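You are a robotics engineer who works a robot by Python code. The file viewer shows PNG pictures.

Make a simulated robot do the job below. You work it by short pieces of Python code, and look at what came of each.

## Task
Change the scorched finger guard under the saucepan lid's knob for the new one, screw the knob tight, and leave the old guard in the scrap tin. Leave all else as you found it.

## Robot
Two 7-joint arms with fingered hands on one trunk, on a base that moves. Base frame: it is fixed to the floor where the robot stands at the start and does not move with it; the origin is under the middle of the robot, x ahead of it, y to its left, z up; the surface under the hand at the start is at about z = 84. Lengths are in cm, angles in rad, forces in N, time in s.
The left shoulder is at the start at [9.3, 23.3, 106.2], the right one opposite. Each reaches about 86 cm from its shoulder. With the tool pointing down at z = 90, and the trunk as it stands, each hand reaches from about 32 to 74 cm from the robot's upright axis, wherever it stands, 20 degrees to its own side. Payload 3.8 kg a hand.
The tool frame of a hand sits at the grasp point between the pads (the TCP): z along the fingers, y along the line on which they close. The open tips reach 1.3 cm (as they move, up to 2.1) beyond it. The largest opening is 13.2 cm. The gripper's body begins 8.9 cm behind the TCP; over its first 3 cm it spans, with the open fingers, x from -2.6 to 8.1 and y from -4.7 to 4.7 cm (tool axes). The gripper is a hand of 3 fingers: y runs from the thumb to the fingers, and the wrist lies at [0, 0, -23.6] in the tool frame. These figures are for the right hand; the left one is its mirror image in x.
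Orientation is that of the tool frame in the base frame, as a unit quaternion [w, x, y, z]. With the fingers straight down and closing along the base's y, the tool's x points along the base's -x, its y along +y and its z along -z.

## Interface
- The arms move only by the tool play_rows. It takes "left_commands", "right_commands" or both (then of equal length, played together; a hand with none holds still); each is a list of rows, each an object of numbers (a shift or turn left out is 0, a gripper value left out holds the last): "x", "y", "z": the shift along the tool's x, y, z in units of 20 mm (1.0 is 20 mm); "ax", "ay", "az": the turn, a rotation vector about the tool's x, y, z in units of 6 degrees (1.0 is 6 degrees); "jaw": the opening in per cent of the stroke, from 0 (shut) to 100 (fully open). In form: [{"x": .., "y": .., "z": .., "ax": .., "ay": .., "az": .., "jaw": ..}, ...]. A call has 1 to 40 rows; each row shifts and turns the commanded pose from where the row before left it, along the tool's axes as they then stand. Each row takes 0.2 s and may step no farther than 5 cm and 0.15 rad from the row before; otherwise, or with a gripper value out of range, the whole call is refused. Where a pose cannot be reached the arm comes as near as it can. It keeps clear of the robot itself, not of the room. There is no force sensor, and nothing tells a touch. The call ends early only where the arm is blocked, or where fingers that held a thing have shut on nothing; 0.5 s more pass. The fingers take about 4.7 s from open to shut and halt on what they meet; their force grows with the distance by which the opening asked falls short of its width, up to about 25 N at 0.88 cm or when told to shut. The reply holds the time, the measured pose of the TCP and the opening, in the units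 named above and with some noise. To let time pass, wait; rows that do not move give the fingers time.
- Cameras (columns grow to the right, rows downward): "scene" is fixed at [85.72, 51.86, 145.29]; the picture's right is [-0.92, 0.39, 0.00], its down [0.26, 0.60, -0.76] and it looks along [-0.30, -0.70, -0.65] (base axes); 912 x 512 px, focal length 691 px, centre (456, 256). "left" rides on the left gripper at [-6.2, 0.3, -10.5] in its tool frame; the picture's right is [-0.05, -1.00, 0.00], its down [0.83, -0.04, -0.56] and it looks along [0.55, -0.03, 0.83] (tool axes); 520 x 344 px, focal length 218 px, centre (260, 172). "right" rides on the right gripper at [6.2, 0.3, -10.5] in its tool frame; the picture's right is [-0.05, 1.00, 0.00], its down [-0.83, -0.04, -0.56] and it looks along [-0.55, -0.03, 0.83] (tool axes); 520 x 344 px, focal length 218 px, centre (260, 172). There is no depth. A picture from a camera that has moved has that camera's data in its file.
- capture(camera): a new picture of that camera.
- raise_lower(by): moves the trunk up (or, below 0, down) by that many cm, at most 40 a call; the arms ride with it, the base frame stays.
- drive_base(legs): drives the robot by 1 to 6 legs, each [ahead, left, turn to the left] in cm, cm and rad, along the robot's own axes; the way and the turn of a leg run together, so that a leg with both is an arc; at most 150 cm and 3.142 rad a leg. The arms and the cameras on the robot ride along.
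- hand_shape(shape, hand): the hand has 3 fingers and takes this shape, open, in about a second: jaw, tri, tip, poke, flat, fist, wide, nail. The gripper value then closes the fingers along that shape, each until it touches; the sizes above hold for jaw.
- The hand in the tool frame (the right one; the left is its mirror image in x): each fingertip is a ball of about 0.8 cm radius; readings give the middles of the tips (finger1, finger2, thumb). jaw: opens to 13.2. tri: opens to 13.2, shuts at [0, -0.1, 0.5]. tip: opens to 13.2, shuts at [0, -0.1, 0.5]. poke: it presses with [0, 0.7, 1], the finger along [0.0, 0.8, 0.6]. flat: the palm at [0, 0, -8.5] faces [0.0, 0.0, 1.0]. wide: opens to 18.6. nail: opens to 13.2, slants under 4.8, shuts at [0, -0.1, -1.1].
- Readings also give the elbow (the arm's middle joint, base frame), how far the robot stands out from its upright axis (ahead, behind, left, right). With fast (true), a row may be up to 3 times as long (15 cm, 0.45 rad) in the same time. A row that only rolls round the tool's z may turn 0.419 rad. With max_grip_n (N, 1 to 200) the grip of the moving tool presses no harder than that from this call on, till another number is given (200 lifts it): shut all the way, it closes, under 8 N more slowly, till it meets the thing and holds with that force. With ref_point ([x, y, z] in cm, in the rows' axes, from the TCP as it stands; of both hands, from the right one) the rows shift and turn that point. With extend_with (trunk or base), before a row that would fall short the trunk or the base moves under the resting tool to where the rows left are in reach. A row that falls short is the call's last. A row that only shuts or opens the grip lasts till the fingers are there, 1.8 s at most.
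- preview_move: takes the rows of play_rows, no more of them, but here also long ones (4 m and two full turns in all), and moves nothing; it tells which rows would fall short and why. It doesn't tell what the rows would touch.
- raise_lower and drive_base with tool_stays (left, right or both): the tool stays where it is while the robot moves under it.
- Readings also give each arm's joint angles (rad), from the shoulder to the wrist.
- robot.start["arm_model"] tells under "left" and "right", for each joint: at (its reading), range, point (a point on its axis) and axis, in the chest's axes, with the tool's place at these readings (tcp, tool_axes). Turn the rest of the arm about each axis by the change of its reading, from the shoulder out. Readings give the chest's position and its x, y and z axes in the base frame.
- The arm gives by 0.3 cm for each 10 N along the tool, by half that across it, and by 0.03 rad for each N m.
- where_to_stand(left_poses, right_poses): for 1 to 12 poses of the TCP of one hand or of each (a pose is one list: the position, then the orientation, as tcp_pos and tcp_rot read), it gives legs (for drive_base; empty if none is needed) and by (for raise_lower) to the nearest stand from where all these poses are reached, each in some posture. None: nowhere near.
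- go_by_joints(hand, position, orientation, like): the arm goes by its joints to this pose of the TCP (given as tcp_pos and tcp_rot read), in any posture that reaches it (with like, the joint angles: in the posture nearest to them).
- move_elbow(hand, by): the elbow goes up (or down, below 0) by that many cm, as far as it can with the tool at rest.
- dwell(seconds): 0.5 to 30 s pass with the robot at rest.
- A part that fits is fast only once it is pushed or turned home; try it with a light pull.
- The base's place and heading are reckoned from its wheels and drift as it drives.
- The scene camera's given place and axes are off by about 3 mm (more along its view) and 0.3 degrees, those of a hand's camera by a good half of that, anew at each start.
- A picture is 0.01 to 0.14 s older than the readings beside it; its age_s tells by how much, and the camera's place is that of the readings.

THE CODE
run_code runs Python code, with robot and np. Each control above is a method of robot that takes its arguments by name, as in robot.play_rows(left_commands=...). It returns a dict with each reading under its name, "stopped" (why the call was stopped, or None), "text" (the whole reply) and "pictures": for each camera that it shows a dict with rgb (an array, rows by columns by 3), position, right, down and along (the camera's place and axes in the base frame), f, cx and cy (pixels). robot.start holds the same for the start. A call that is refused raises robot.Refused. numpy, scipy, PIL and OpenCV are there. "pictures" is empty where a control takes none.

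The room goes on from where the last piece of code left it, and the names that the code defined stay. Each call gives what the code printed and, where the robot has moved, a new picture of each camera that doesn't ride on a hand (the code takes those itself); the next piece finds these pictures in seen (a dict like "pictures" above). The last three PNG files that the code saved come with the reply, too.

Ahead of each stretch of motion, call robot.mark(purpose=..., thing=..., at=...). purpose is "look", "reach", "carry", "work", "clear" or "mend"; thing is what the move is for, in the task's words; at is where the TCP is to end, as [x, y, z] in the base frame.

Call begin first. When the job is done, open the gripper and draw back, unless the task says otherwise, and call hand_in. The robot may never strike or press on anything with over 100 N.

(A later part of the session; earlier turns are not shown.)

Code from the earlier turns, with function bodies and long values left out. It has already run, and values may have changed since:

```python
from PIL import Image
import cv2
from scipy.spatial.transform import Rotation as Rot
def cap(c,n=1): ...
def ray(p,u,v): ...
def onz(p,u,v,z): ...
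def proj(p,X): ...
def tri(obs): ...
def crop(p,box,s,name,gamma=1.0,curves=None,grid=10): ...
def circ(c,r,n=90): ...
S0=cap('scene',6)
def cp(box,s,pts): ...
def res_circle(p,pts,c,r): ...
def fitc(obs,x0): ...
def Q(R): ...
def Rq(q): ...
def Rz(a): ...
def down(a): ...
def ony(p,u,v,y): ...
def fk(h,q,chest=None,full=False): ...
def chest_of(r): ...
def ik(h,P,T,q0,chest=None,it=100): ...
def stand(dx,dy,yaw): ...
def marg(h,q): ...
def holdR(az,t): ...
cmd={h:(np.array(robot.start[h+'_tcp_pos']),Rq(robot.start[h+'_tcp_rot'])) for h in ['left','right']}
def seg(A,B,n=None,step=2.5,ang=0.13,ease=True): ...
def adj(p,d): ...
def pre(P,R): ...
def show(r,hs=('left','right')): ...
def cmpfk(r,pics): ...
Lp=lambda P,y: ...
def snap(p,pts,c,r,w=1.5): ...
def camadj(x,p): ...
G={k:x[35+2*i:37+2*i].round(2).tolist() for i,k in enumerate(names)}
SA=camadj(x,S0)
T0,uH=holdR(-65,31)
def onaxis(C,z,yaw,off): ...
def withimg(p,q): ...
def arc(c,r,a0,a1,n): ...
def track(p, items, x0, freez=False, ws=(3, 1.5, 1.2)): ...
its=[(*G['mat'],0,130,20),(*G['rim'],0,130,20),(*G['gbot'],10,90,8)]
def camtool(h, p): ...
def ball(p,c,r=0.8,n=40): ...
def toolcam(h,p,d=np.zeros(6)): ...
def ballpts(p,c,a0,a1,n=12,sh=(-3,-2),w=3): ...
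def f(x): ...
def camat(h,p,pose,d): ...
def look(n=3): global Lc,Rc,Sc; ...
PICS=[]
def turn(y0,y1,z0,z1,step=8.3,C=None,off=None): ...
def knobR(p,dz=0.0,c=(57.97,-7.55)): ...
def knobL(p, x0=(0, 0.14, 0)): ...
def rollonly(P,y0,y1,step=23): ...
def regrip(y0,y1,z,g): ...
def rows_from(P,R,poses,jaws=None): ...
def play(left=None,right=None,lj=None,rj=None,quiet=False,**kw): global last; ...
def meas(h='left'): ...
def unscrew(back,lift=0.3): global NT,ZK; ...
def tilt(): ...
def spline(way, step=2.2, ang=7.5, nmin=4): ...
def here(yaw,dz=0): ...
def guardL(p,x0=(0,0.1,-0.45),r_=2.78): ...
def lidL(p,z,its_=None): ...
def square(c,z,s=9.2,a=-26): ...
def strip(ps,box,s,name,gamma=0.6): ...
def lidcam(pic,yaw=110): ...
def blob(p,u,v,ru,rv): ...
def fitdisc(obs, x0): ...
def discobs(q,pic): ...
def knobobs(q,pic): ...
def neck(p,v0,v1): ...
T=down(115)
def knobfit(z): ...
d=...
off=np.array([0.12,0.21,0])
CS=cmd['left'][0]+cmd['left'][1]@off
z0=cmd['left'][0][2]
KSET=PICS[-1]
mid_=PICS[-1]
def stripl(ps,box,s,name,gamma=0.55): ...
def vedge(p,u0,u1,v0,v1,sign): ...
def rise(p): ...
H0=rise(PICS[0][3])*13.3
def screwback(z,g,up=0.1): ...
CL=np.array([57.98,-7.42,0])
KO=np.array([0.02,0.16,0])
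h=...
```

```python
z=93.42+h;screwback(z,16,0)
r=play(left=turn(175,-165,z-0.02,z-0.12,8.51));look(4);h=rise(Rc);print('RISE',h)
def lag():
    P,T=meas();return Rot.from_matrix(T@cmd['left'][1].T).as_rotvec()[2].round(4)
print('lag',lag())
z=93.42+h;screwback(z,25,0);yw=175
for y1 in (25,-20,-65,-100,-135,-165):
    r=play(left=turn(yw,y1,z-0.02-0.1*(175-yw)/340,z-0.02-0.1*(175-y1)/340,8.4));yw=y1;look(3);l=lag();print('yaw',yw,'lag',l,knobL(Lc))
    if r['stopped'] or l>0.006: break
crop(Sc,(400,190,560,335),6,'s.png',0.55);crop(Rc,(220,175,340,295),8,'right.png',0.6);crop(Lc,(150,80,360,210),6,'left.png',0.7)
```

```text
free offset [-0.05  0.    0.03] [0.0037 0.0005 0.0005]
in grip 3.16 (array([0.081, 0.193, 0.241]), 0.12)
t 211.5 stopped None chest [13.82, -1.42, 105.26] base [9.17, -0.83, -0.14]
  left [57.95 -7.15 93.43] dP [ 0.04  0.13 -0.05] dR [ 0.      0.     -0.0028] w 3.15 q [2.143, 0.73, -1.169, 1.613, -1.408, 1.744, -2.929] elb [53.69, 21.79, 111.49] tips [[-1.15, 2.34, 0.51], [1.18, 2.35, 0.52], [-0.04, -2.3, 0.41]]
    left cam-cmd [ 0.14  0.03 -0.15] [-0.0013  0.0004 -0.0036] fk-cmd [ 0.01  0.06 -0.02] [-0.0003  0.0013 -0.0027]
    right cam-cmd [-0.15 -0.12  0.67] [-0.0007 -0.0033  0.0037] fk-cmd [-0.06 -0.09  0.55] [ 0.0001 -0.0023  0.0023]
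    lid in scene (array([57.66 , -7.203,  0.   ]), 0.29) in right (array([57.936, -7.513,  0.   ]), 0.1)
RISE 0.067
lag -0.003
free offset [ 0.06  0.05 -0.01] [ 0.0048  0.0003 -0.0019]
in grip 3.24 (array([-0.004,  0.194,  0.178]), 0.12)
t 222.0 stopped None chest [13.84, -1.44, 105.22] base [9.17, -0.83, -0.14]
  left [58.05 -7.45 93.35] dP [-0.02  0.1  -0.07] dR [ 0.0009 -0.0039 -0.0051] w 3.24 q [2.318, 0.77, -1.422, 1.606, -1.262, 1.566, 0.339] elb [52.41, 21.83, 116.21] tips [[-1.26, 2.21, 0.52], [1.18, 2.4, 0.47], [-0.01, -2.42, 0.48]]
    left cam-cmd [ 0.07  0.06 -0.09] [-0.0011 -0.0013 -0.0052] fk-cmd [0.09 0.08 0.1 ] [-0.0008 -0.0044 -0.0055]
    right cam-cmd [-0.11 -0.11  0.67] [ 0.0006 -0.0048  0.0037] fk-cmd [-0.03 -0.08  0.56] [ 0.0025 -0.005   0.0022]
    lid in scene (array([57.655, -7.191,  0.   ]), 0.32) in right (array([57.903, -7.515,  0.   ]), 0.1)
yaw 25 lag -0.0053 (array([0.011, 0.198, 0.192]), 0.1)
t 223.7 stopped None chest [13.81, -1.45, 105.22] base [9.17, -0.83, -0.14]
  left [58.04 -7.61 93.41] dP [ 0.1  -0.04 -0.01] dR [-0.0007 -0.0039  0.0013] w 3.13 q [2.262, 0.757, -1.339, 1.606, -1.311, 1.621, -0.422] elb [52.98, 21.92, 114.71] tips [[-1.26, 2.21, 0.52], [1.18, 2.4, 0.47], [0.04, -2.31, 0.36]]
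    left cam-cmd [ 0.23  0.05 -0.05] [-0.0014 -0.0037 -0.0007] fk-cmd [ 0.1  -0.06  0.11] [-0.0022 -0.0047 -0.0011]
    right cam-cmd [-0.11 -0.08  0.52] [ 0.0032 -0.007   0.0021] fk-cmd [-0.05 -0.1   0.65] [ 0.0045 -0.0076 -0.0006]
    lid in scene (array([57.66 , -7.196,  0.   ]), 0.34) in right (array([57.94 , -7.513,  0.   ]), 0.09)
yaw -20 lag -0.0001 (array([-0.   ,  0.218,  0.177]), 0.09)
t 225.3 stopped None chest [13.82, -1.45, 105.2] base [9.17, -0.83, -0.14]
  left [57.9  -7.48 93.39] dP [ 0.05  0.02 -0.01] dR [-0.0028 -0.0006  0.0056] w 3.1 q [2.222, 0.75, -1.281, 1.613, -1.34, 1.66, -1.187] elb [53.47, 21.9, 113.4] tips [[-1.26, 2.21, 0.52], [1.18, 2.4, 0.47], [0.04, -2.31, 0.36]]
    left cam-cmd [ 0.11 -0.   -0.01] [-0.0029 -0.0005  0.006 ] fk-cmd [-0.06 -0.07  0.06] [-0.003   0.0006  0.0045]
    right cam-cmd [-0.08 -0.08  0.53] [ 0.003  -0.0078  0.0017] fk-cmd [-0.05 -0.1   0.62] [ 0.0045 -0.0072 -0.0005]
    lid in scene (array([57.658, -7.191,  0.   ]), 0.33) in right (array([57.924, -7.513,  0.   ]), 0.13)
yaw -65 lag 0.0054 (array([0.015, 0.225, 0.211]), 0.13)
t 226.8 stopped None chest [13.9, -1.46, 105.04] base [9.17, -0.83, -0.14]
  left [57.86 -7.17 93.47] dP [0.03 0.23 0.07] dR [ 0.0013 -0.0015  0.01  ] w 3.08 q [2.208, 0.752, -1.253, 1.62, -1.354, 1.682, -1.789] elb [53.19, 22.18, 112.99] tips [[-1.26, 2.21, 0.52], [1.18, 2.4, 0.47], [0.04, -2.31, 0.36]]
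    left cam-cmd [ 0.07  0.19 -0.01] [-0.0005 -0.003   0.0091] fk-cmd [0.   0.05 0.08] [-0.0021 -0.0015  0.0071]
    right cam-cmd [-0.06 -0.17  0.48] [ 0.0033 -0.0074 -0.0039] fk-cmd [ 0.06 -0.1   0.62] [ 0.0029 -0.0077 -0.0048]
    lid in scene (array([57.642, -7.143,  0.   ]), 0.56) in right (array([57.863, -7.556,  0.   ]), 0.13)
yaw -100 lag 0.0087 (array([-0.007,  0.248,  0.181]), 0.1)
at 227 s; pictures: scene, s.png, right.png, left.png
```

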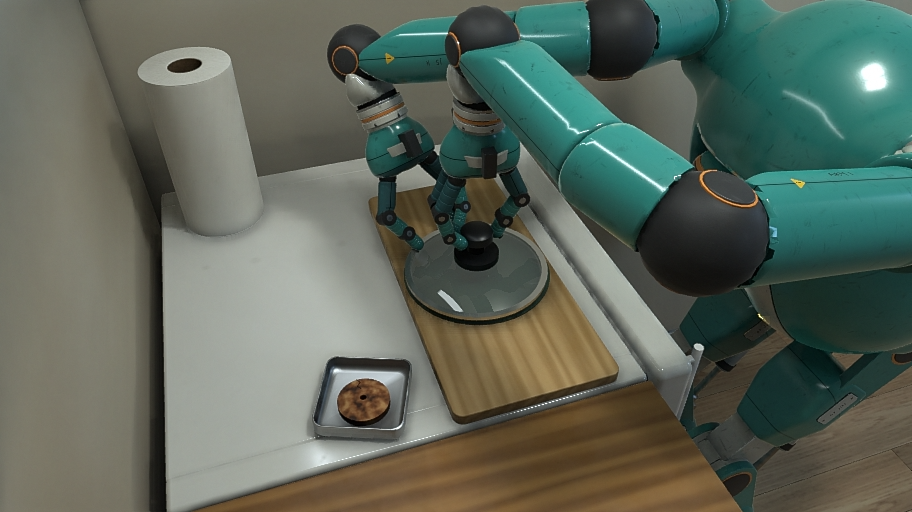

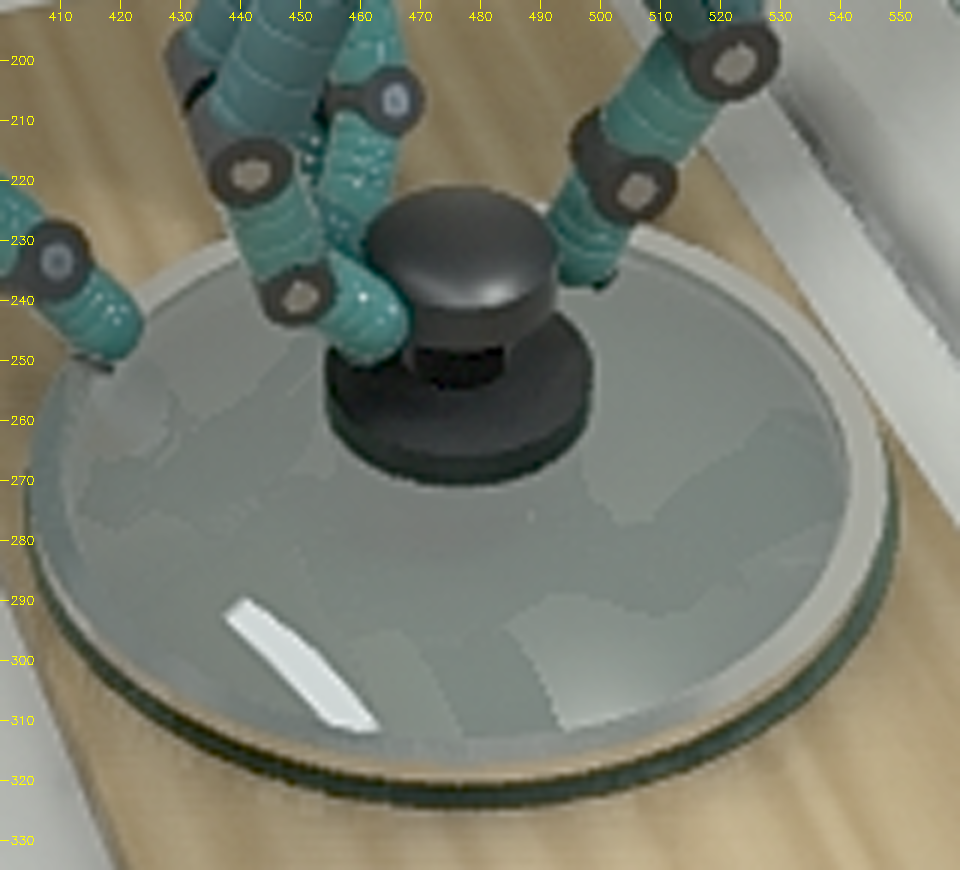

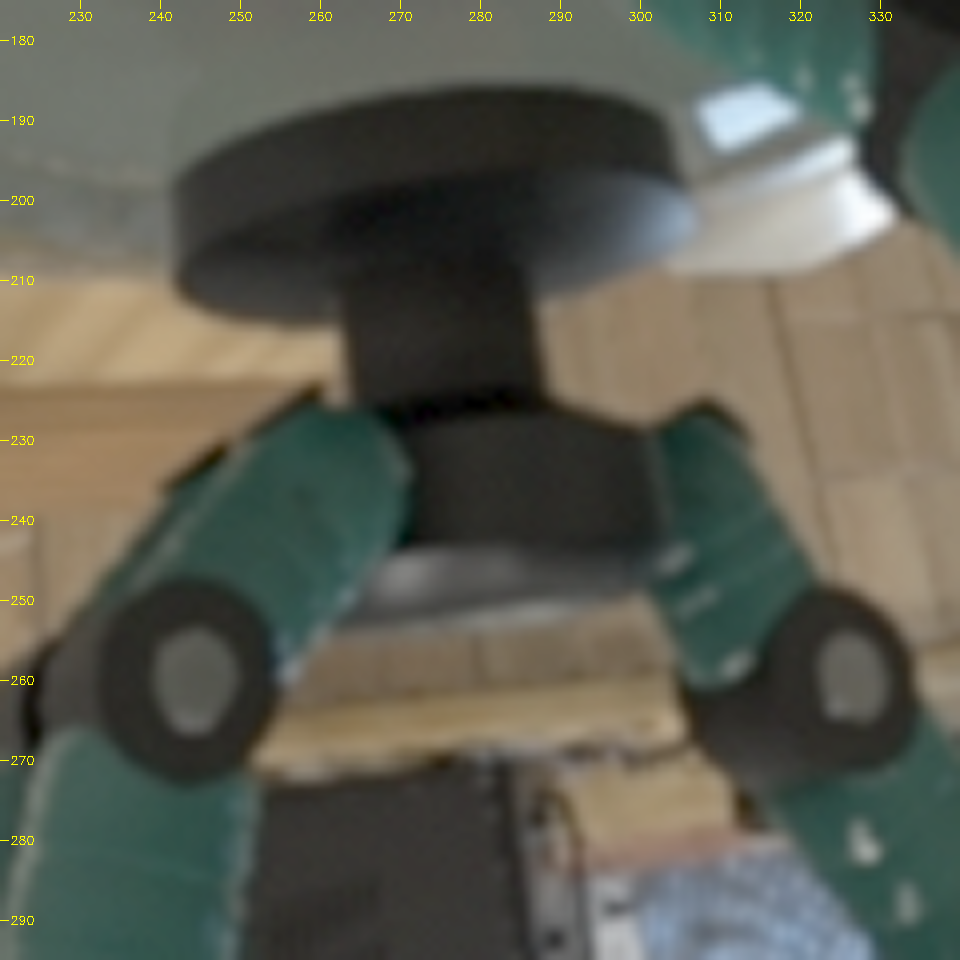

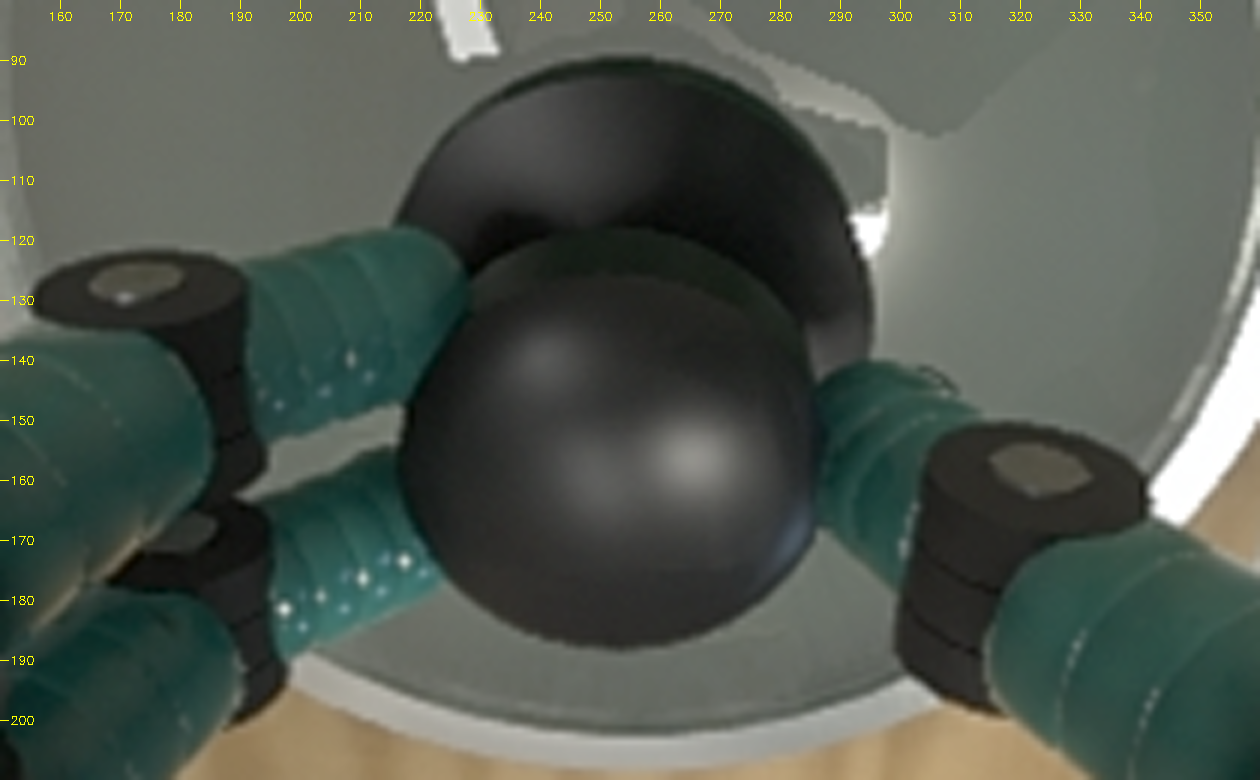

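```python
def state(pic):
    c,rr,l,rp,s=pic
    sm=track(withimg(SA,s),[its[0]],[57.62,-7.22,0],ws=(1.5,1.0))[0][:2];sl=track(withimg(SA,s),[(*G['rim'],30,170,30),(*G['rout'],-170,-150,5)],[57.62,-7.2,0],ws=(2,1.2))[0][:2]
    e=(vedge(rp,276,288,236,250,1)-vedge(rp,278,290,180,192,-1))
    return sm,sl,round(e,2),rr['right_fingertips'],rr['right_joint angles'][-1]
for pic in [PICS[1],PICS[2]]+PICS[-6:]: print(state(pic))
ims=[]
for pic in PICS[-4:]:
    a=pic[3]['rgb'][78:135,190:390];ims.append(cv2.resize(((a/255.)**.7*255).astype(np.uint8),None,fx=6,fy=5,interpolation=cv2.INTER_CUBIC))
Image.fromarray(np.vstack(ims)).save('right.png')
ims=[]
for pic in PICS[-4:]:
    a=pic[4]['rgb'][285:328,400:555];ims.append(cv2.resize(np.clip((a.astype(float)-60)*2.2,0,255).astype(np.uint8),None,fx=8,fy=6,interpolation=cv2.INTER_CUBIC))
Image.fromarray(np.vstack(ims)).save('s.png')
```

```text
(array([57.616, -7.225]), array([57.607, -7.238]), np.float64(58.92), [[1.19, 3.09, 0.52], [-1.19, 3.09, 0.44], [0.02, -3.18, 0.45]], -0.942)
(array([57.614, -7.224]), array([57.647, -7.197]), np.float64(59.7), [[1.19, 3.09, 0.52], [-1.19, 3.09, 0.44], [0.02, -3.18, 0.45]], -0.939)
(array([57.606, -7.216]), array([57.706, -7.149]), np.float64(60.43), [[1.22, 3.17, 0.42], [-1.19, 3.09, 0.44], [0.01, -3.17, 0.39]], -0.942)
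(array([57.602, -7.212]), array([57.711, -7.183]), np.float64(59.03), [[1.22, 3.17, 0.42], [-1.19, 3.09, 0.44], [-0.04, -3.35, 0.45]], -0.939)
(array([57.602, -7.214]), array([57.709, -7.156]), np.float64(58.33), [[1.2, 3.27, 0.64], [-1.19, 3.09, 0.44], [-0.01, -3.19, 0.38]], -0.941)
(array([57.6  , -7.213]), array([57.703, -7.165]), np.float64(58.4), [[1.24, 3.09, 0.54], [-1.19, 3.09, 0.44], [-0.01, -3.19, 0.38]], -0.942)
(array([57.6  , -7.214]), array([57.705, -7.15 ]), np.float64(58.33), [[1.26, 3.0, 0.46], [-1.19, 3.09, 0.44], [-0.01, -3.19, 0.38]], -0.942)
(array([57.593, -7.216]), array([57.788, -6.994]), np.float64(58.55), [[1.15, 3.18, 0.51], [-1.19, 3.09, 0.44], [0.04, -3.1, 0.47]], -0.937)
at 227 s; pictures: right.png, s.png
```

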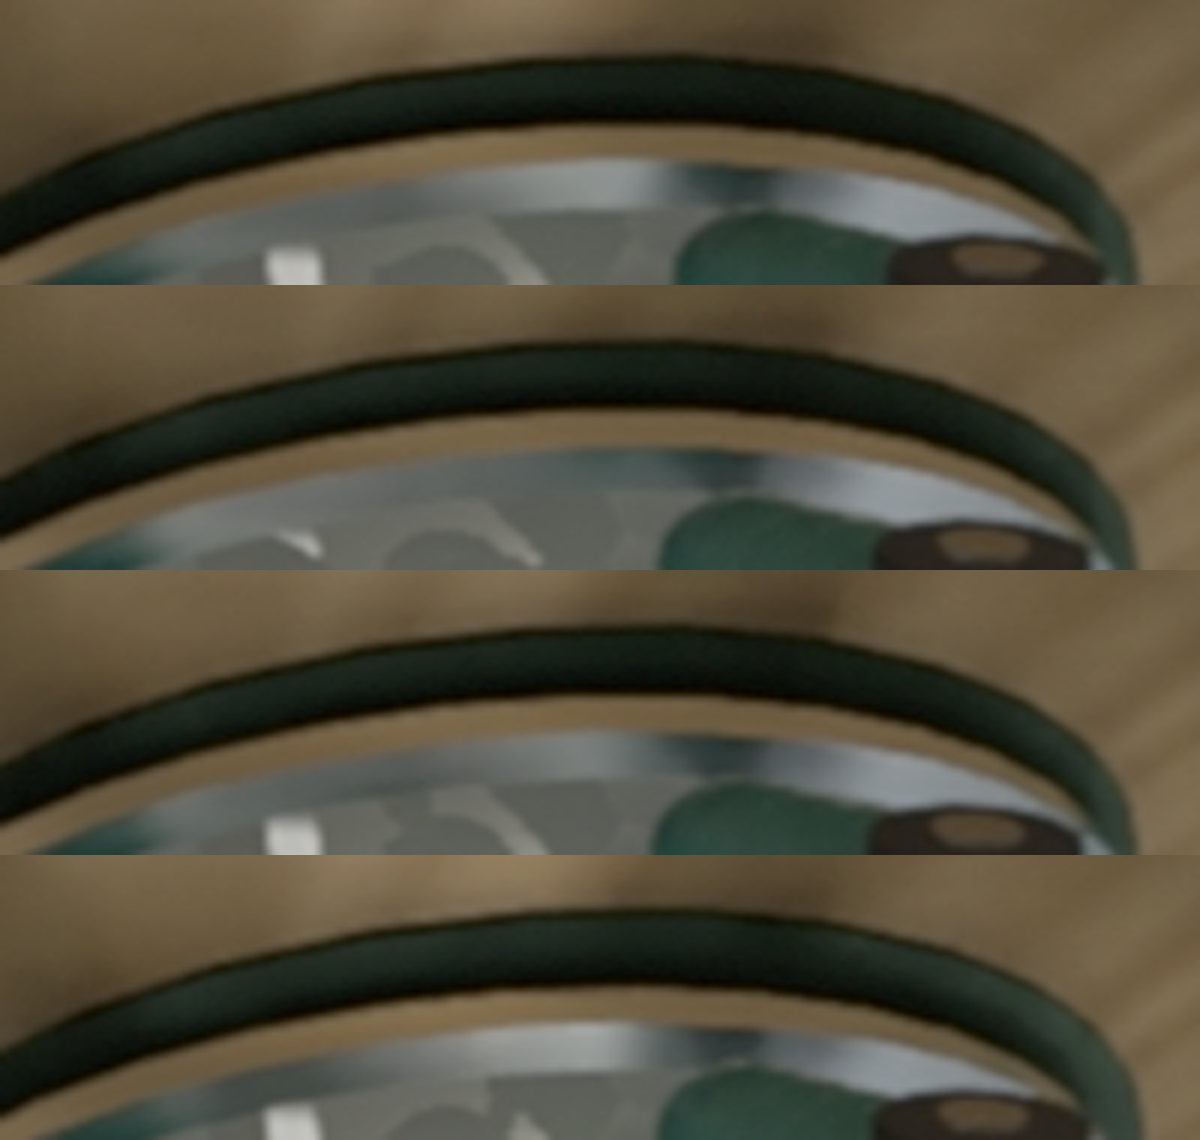

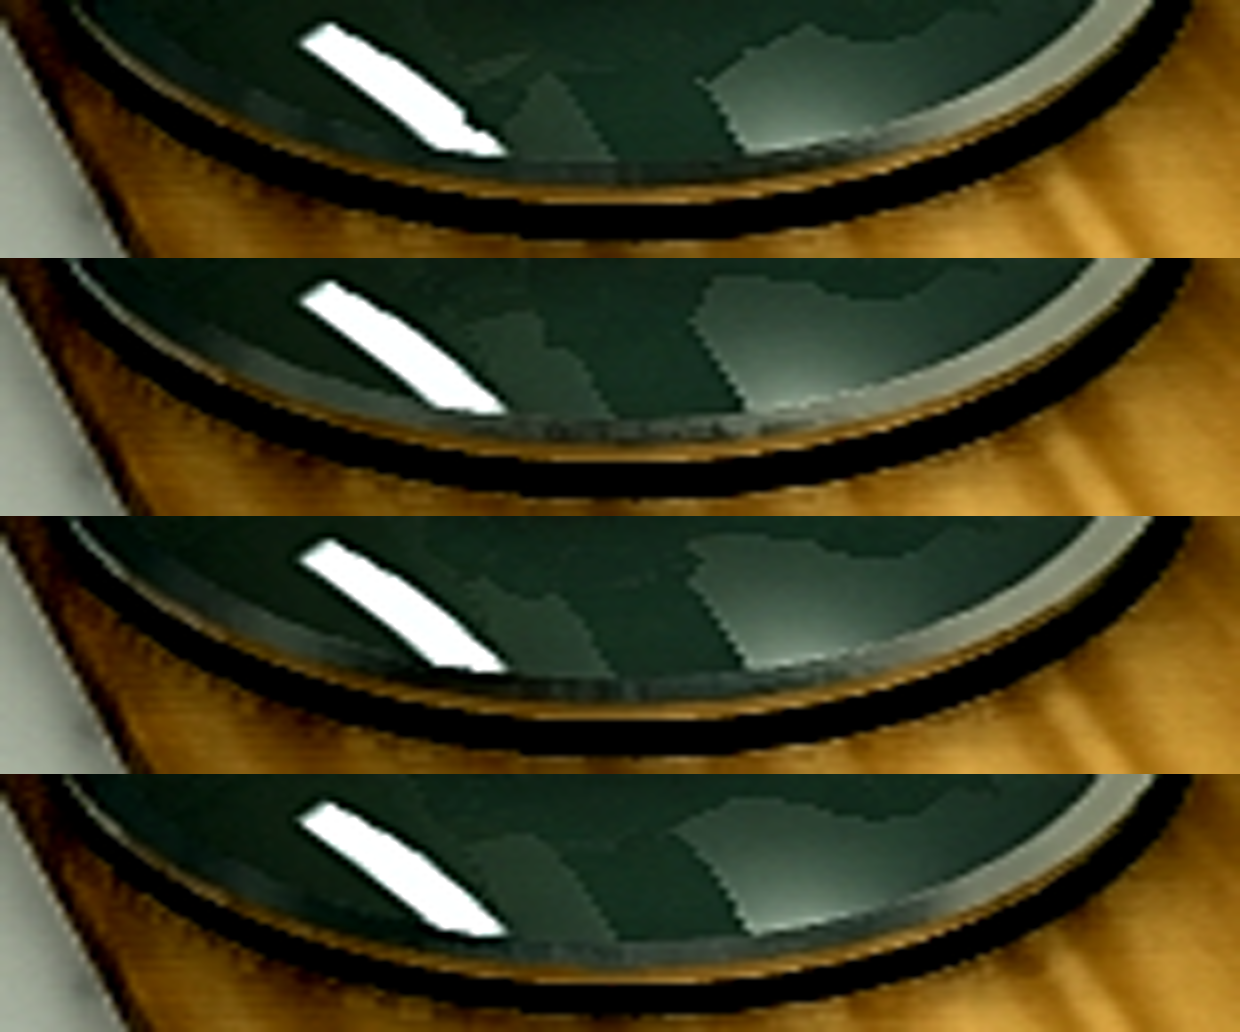

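```python
zc=cmd['left'][0][2];Cn=CL+[0.03,0.08,0]
lp=[onaxis(Cn,zc,-100,KO)]+turn(-100,-125,zc,zc,5,Cn)
rp=[(cmd['right'][0]-[0,0,0.18]-0.04*uH,cmd['right'][1])]
r=play(left=lp,right=rp);look(5);print('lag',lag(),knobL(Lc),state(PICS[-1]))
crop(Sc,(400,190,560,335),6,'s.png',0.55);crop(Rc,(150,70,400,295),4,'right.png',0.6);crop(Lc,(150,80,360,210),6,'left.png',0.7)
```

```text
t 228.5 stopped None chest [13.88, -1.43, 105.05] base [9.17, -0.83, -0.14]
  left [57.98 -7.11 93.42] dP [0.12 0.16 0.02] dR [-0.0017 -0.0054  0.021 ] w 3.08 q [2.183, 0.747, -1.22, 1.618, -1.379, 1.707, -2.208] elb [53.3, 22.0, 112.19] tips [[-1.26, 2.37, 0.52], [1.21, 2.31, 0.45], [0.04, -2.31, 0.36]]
  right [ 60.77 -14.06  89.66] dP [-0.12 -0.11  0.75] dR [ 0.005  -0.007  -0.0069] w 4.69 q [2.585, -0.213, 2.297, 1.421, 1.499, 1.869, -0.939] elb [41.61, -8.5, 114.52] tips [[1.24, 3.23, 0.52], [-1.19, 3.09, 0.44], [0.03, -3.29, 0.43]]
    left cam-cmd [ 0.21  0.15 -0.01] [-0.001  -0.0054  0.0224] fk-cmd [0.17 0.09 0.02] [-0.001  -0.0049  0.025 ]
    right cam-cmd [-0.19 -0.07  0.76] [ 0.0028 -0.0093 -0.0054] fk-cmd [-0.02 -0.1   0.78] [ 0.0047 -0.0083 -0.0076]
    lid in scene (array([57.645, -7.181,  0.   ]), 0.4) in right (array([57.902, -7.618,  0.   ]), 0.19)
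lag 0.0228 (array([0.081, 0.229, 0.182]), 0.1) (array([57.587, -7.218]), array([57.846, -7.046]), np.float64(64.33), [[1.24, 3.23, 0.52], [-1.19, 3.09, 0.44], [0.03, -3.29, 0.43]], -0.939)
at 228 s; pictures: scene, s.png, right.png, left.png
```

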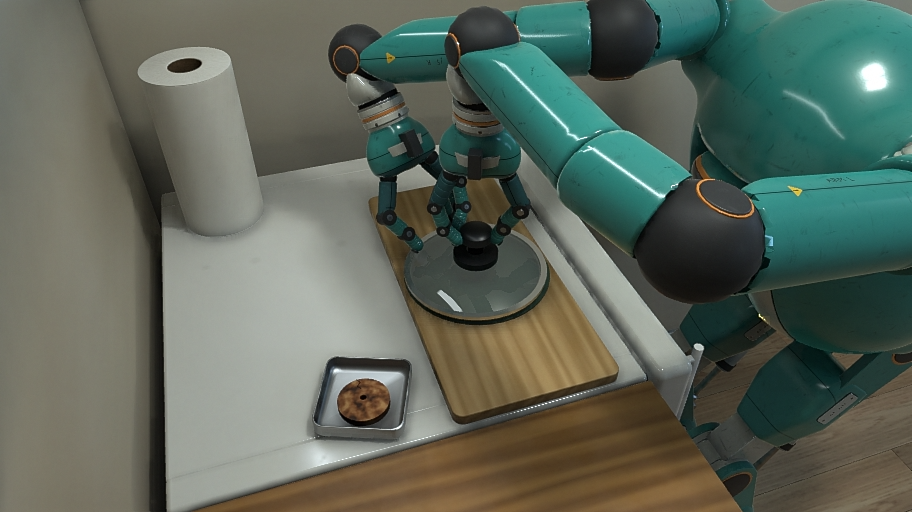

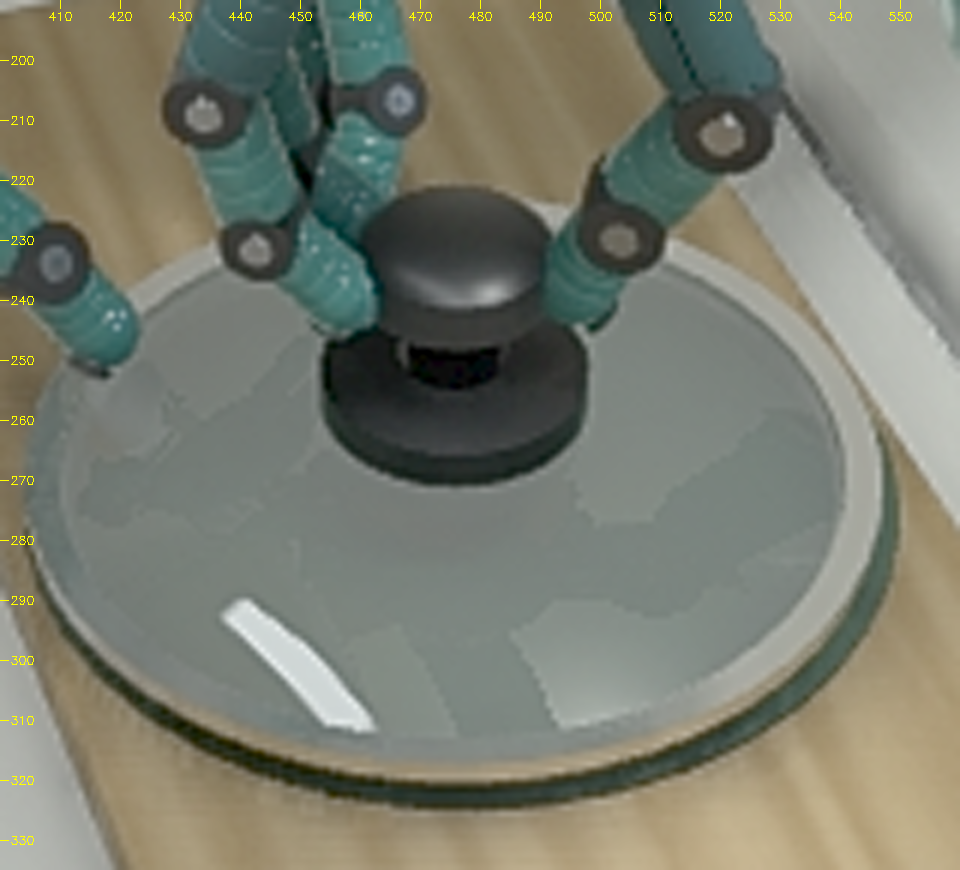

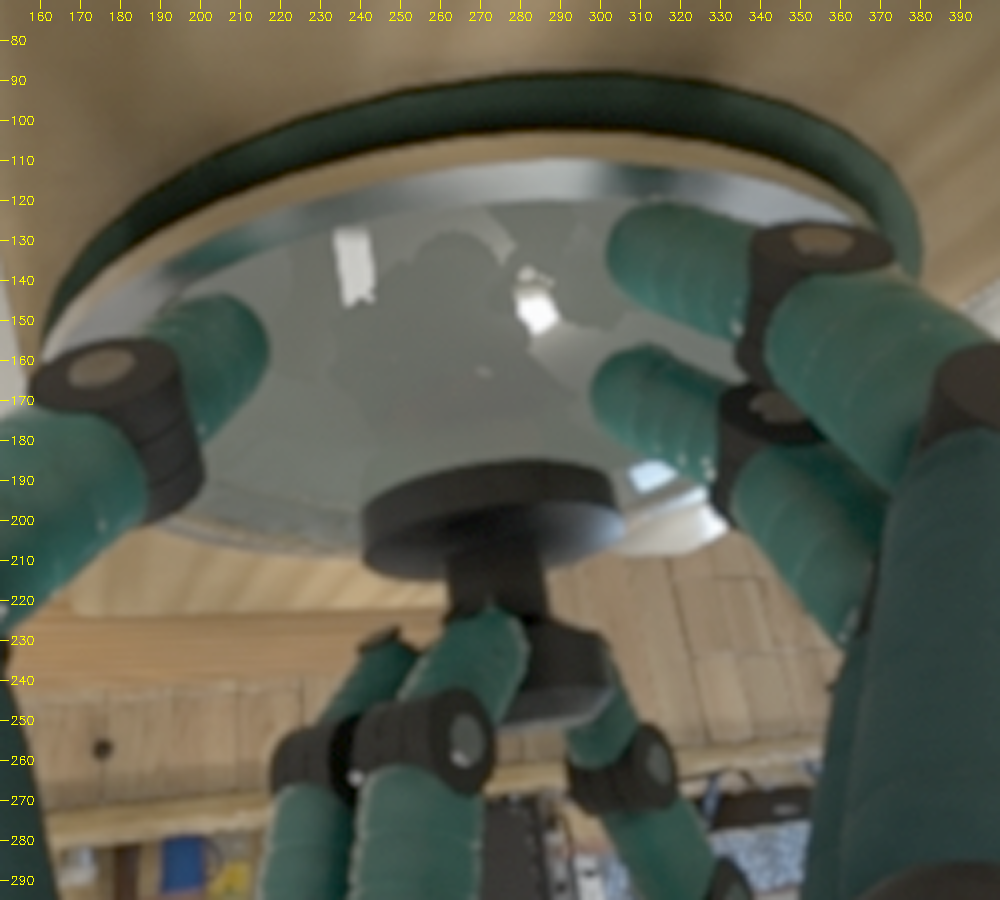

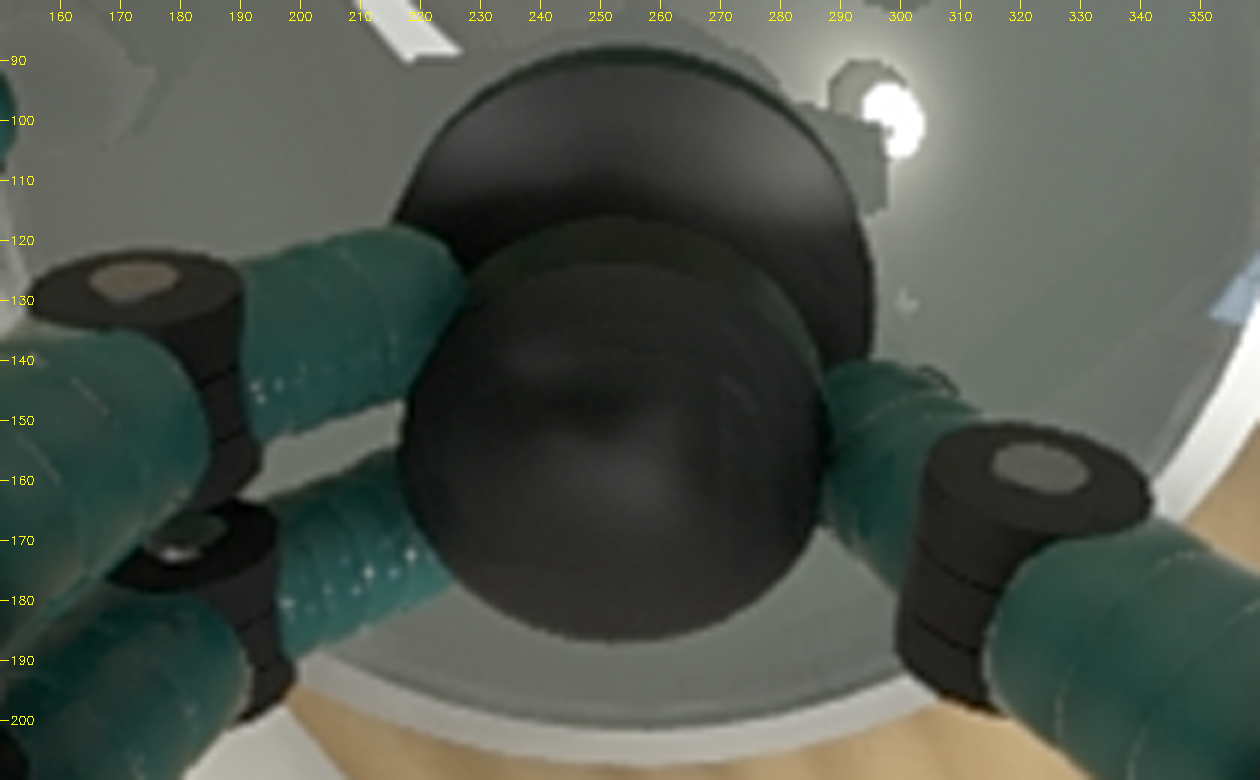

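```python
lp=spline([here(-125),here(-125,3.0),[56,0,101,-122],[53.5,8,102,-118]],step=2.0)
T1,_=holdR(-65,20);P0=cmd['right'][0]
A=(P0+[0,0,2.2],cmd['right'][1]);B=(np.array([61.5,-19,99.0]),T1)
rp=[(P0+[0,0,.4],A[1]),(P0+[0,0,1.1],A[1]),A]+seg(A,B,len(lp)-3)
pv=robot.preview_move(left_commands=rows_from(*cmd['left'],lp),right_commands=rows_from(*cmd['right'],rp))['text'];print(pv)
if pv.startswith('every row'):
    robot.mark(purpose='clear',thing="saucepan lid's knob",at=[53.5,8.0,102.0])
    r=play(left=[cmd['left']],lj=[45],quiet=True)
    n=len(lp);r=play(left=lp,right=rp,lj=[45,45]+[80]*(n-2),rj=[None]*3+[70]*(n-3))
look(6)
crop(Sc,(290,190,570,450),5,'s.png',0.7)
stripl([S0,Sc],(440,208,515,280),10,'right.png')
crop(Lc,(0,0,520,344),2,'left.png',0.7,grid=20)
```

```text
left hand would fall short: row 4 (row 4: the arm would meet the other arm; short by 1.2 cm and 0.0 rad; another posture of the arm reaches the last pose; with extend_with the robot looks for a place from which the rows are in reach)
left fingertips at the last pose, as now bent (base frame): [[55.0, 5.8, 101.5], [56.0, 8.0, 101.5], [51.4, 9.1, 101.6]]
right fingertips at the last pose, as now bent (base frame): [[58.8, -21.2, 98.3], [58.0, -19.1, 99.1], [64.3, -17.5, 98.8]]
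    left cam-cmd [ 0.21  0.15 -0.01] [-0.001  -0.0054  0.0224] fk-cmd [0.17 0.09 0.02] [-0.001  -0.0049  0.025 ]
    right cam-cmd [-0.19 -0.07  0.76] [ 0.0028 -0.0093 -0.0054] fk-cmd [-0.02 -0.1   0.78] [ 0.0047 -0.0083 -0.0076]
    lid in scene (array([57.647, -7.18 ,  0.   ]), 0.41) in right (array([57.901, -7.618,  0.   ]), 0.15)
at 228 s; pictures: scene, s.png, right.png, left.png
```

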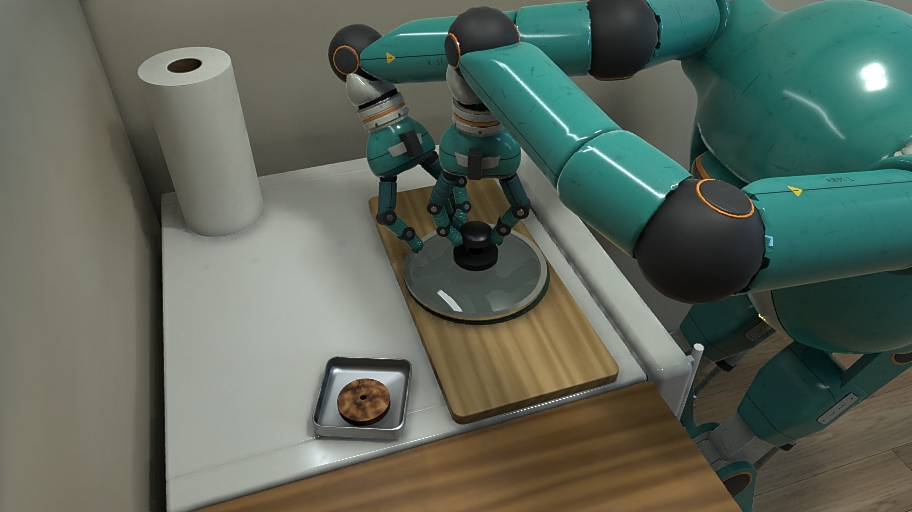

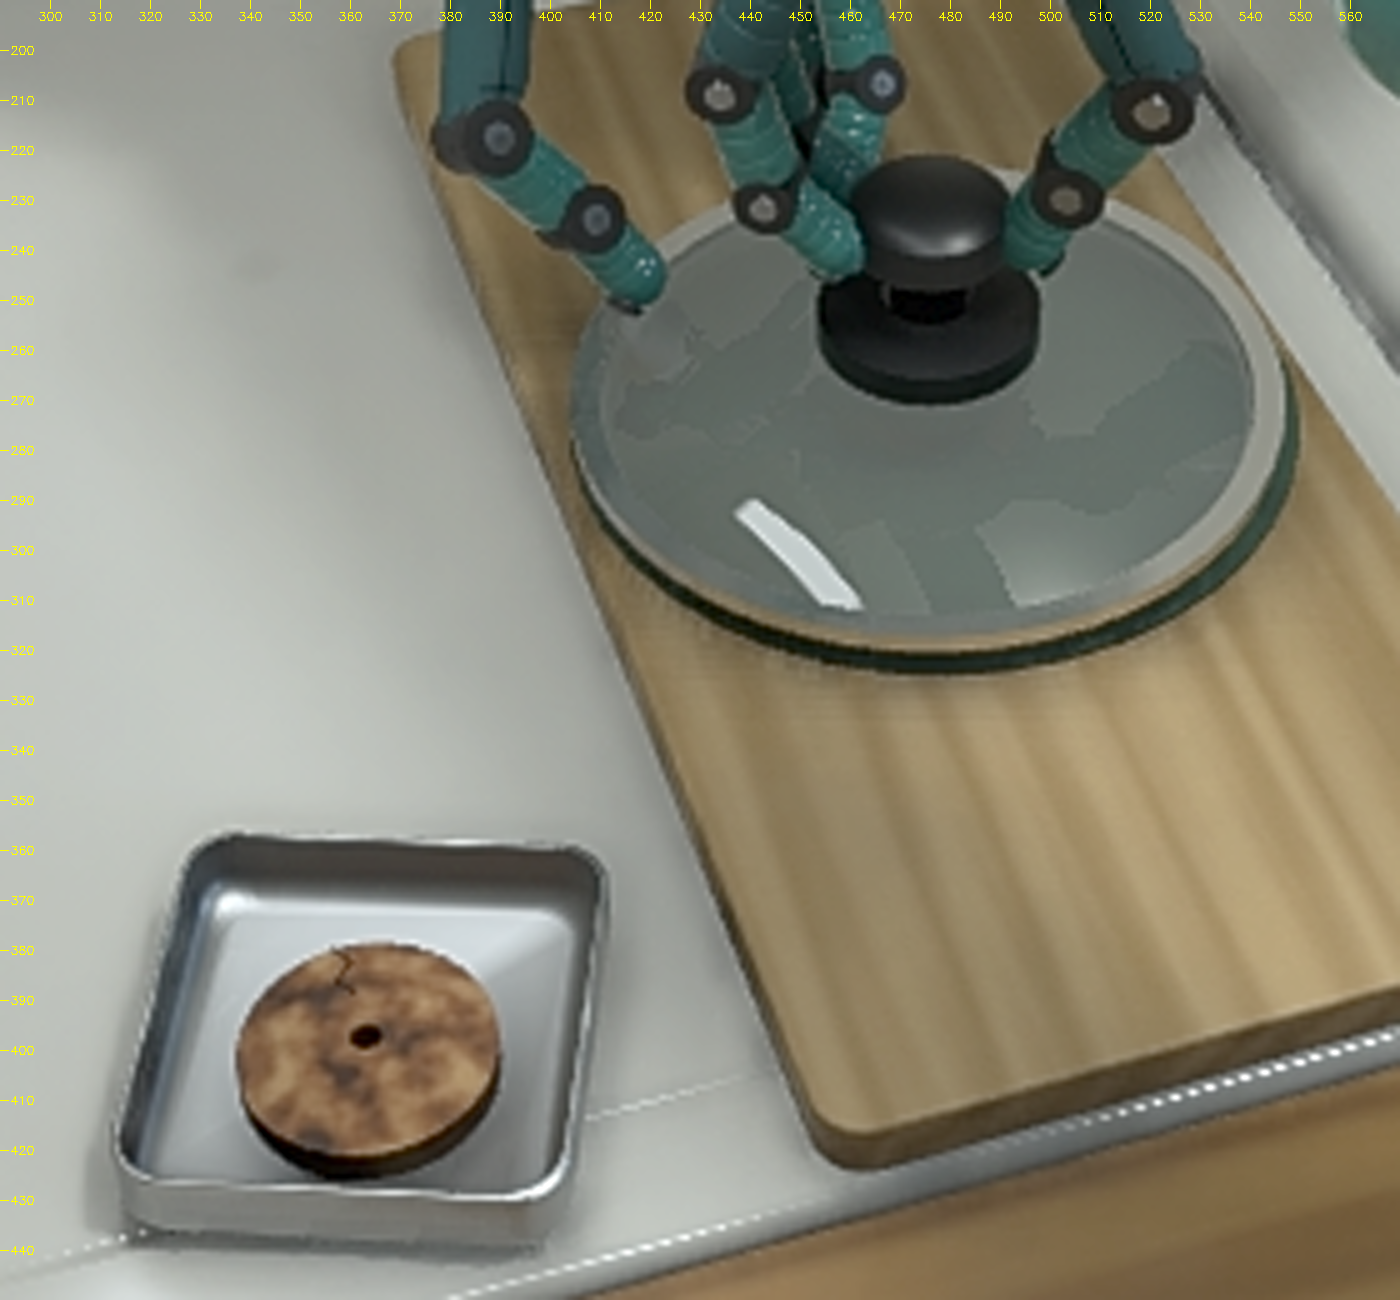

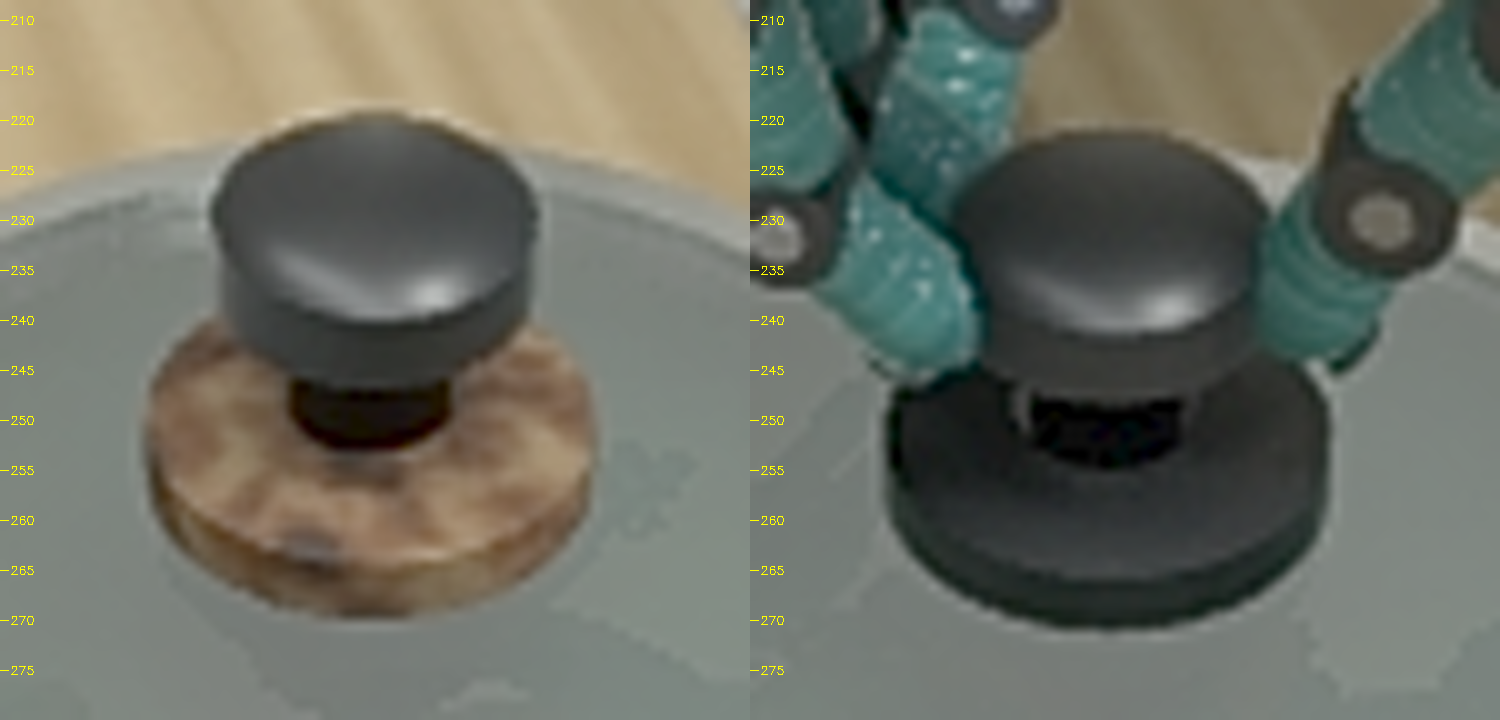

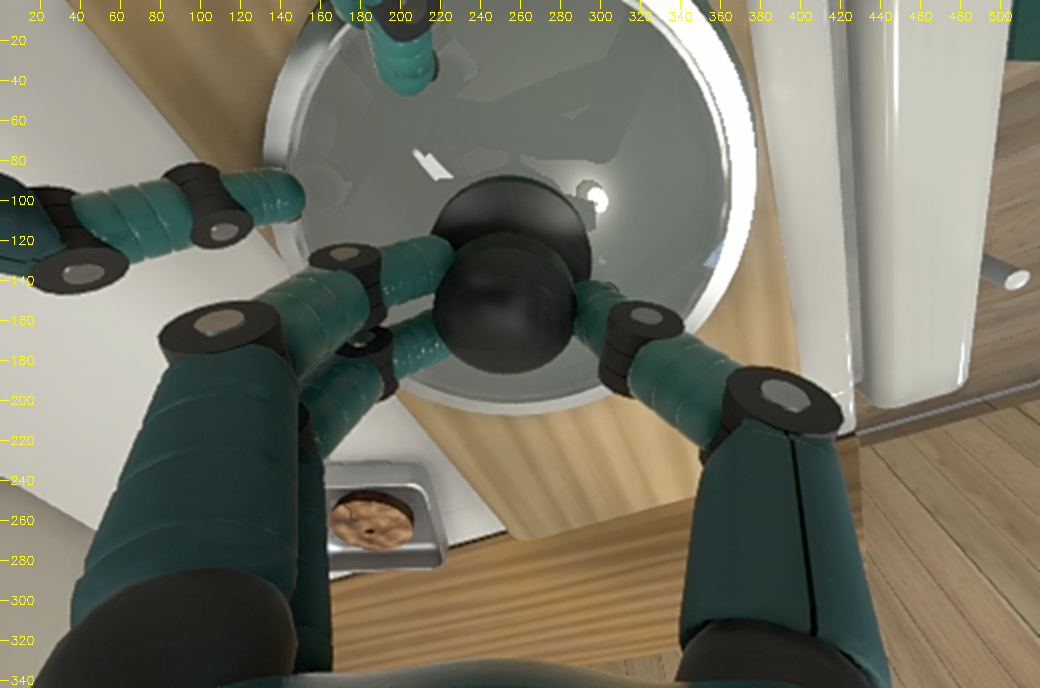

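```python
p=cmd['left'][0]
lp=spline([here(-125),list(p+[0.2,0.4,2.2])+[-125],[58.3,0,99,-123],[56,10,101,-118]],step=2.0)
T1,_=holdR(-65,24);B=(np.array([62.5,-19,98.5]),T1)
rp=[cmd['right']]*4+[(P0+[0,0,.4],A[1]),(P0+[0,0,1.1],A[1]),A]+seg(A,B,6)
n=max(len(lp),len(rp));lp+=[lp[-1]]*(n-len(lp));rp+=[rp[-1]]*(n-len(rp))
pv=robot.preview_move(left_commands=rows_from(*cmd['left'],lp),right_commands=rows_from(*cmd['right'],rp))['text'];print(pv)
if pv.startswith('every row'):
    robot.mark(purpose='clear',thing="saucepan lid's knob",at=[56.0,10.0,101.0])
    r=play(left=[cmd['left']],lj=[45],quiet=True)
    r=play(left=lp,right=rp,lj=[45]*3+[80]*(n-3),rj=[None]*7+[62]*(n-7))
    look(6)
    crop(Sc,(290,190,570,450),4,'s.png',0.7)
    stripl([S0,Sc],(440,208,515,280),10,'right.png')
    crop(Rc,(100,20,420,240),4,'r2.png',0.6,grid=20)
```

```text
left hand would fall short: row 3 (row 3: the arm would meet the other arm; short by 0.5 cm and 0.0 rad; another posture of the arm reaches the last pose; with extend_with the robot looks for a place from which the rows are in reach)
left fingertips at the last pose, as now bent (base frame): [[57.5, 7.8, 100.5], [58.5, 10.0, 100.5], [53.9, 11.1, 100.6]]
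right fingertips at the last pose, as now bent (base frame): [[59.8, -21.1, 97.7], [59.0, -19.1, 98.7], [65.3, -17.4, 98.3]]
at 228 s; pictures: scene
```

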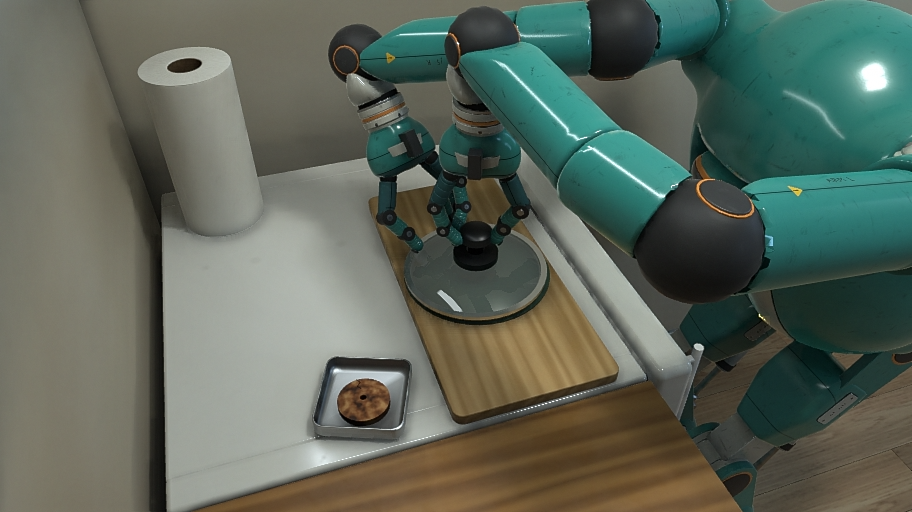

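```python
lp=spline([here(-125),list(p+[1.3,1.9,2.2])+[-127],[60,2,99,-132],[56,11,101,-135]],step=2.0)
rp=[cmd['right']]*4+[(P0+[0,0,.4],A[1]),(P0+[0,0,1.1],A[1]),A]+seg(A,B,6)
n=max(len(lp),len(rp));lp+=[lp[-1]]*(n-len(lp));rp+=[rp[-1]]*(n-len(rp))
pv=robot.preview_move(left_commands=rows_from(*cmd['left'],lp),right_commands=rows_from(*cmd['right'],rp))['text'];print(pv)
if pv.startswith('every row'):
    robot.mark(purpose='clear',thing="saucepan lid's knob",at=[56.0,11.0,101.0])
    r=play(left=[cmd['left']],lj=[45],quiet=True)
    r=play(left=lp,right=rp,lj=[45]*3+[80]*(n-3),rj=[None]*7+[62]*(n-7))
    look(6)
    crop(Sc,(290,190,570,450),4,'s.png',0.7)
    stripl([S0,Sc],(440,208,515,280),10,'right.png')
    crop(Rc,(100,20,420,240),4,'r2.png',0.6,grid=20)
```

```text
every row is in reach
left fingertips at the last pose, as now bent (base frame): [[56.8, 8.5, 100.5], [58.4, 10.2, 100.5], [54.3, 12.7, 100.6]]
right fingertips at the last pose, as now bent (base frame): [[59.8, -21.1, 97.7], [59.0, -19.1, 98.7], [65.3, -17.4, 98.3]]
t 233.0 stopped None chest [13.86, -1.44, 105.07] base [9.17, -0.83, -0.14]
  left [ 55.93  10.86 100.92] dP [-0.08 -0.14 -0.08] dR [0.0011 0.0026 0.0035] w 10.58 q [2.164, 1.285, -1.066, 1.93, -1.169, 1.85, -2.559] elb [47.49, 38.06, 115.59] tips [[-1.24, 6.06, 0.43], [1.14, 6.04, 0.62], [0.09, -6.21, 0.49]]
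  right [ 62.35 -19.1   98.54] dP [-0.16 -0.1   0.03] dR [ 0.0041 -0.0008 -0.0024] w 8.15 q [2.67, -0.086, 2.199, 1.283, 1.347, 1.939, -1.08] elb [41.41, -11.12, 119.09] tips [[1.17, 4.92, 0.55], [-1.17, 4.84, 0.56], [0.02, -4.97, 0.39]]
    left cam-cmd [ 0.08 -0.11 -0.05] [-0.0025  0.0034  0.0009] fk-cmd [-0.05 -0.01 -0.08] [-0.0009  0.0028  0.0005]
    right cam-cmd [-0.19 -0.18  0.09] [ 0.0033 -0.0014 -0.0029] fk-cmd [-0.14 -0.14  0.01] [ 0.0029 -0.0016 -0.0029]
    lid in scene (array([57.662, -7.185,  0.   ]), 0.41) in right (array([57.878, -7.541,  0.   ]), 0.5)
at 233 s; pictures: scene, s.png, right.png, r2.png
```

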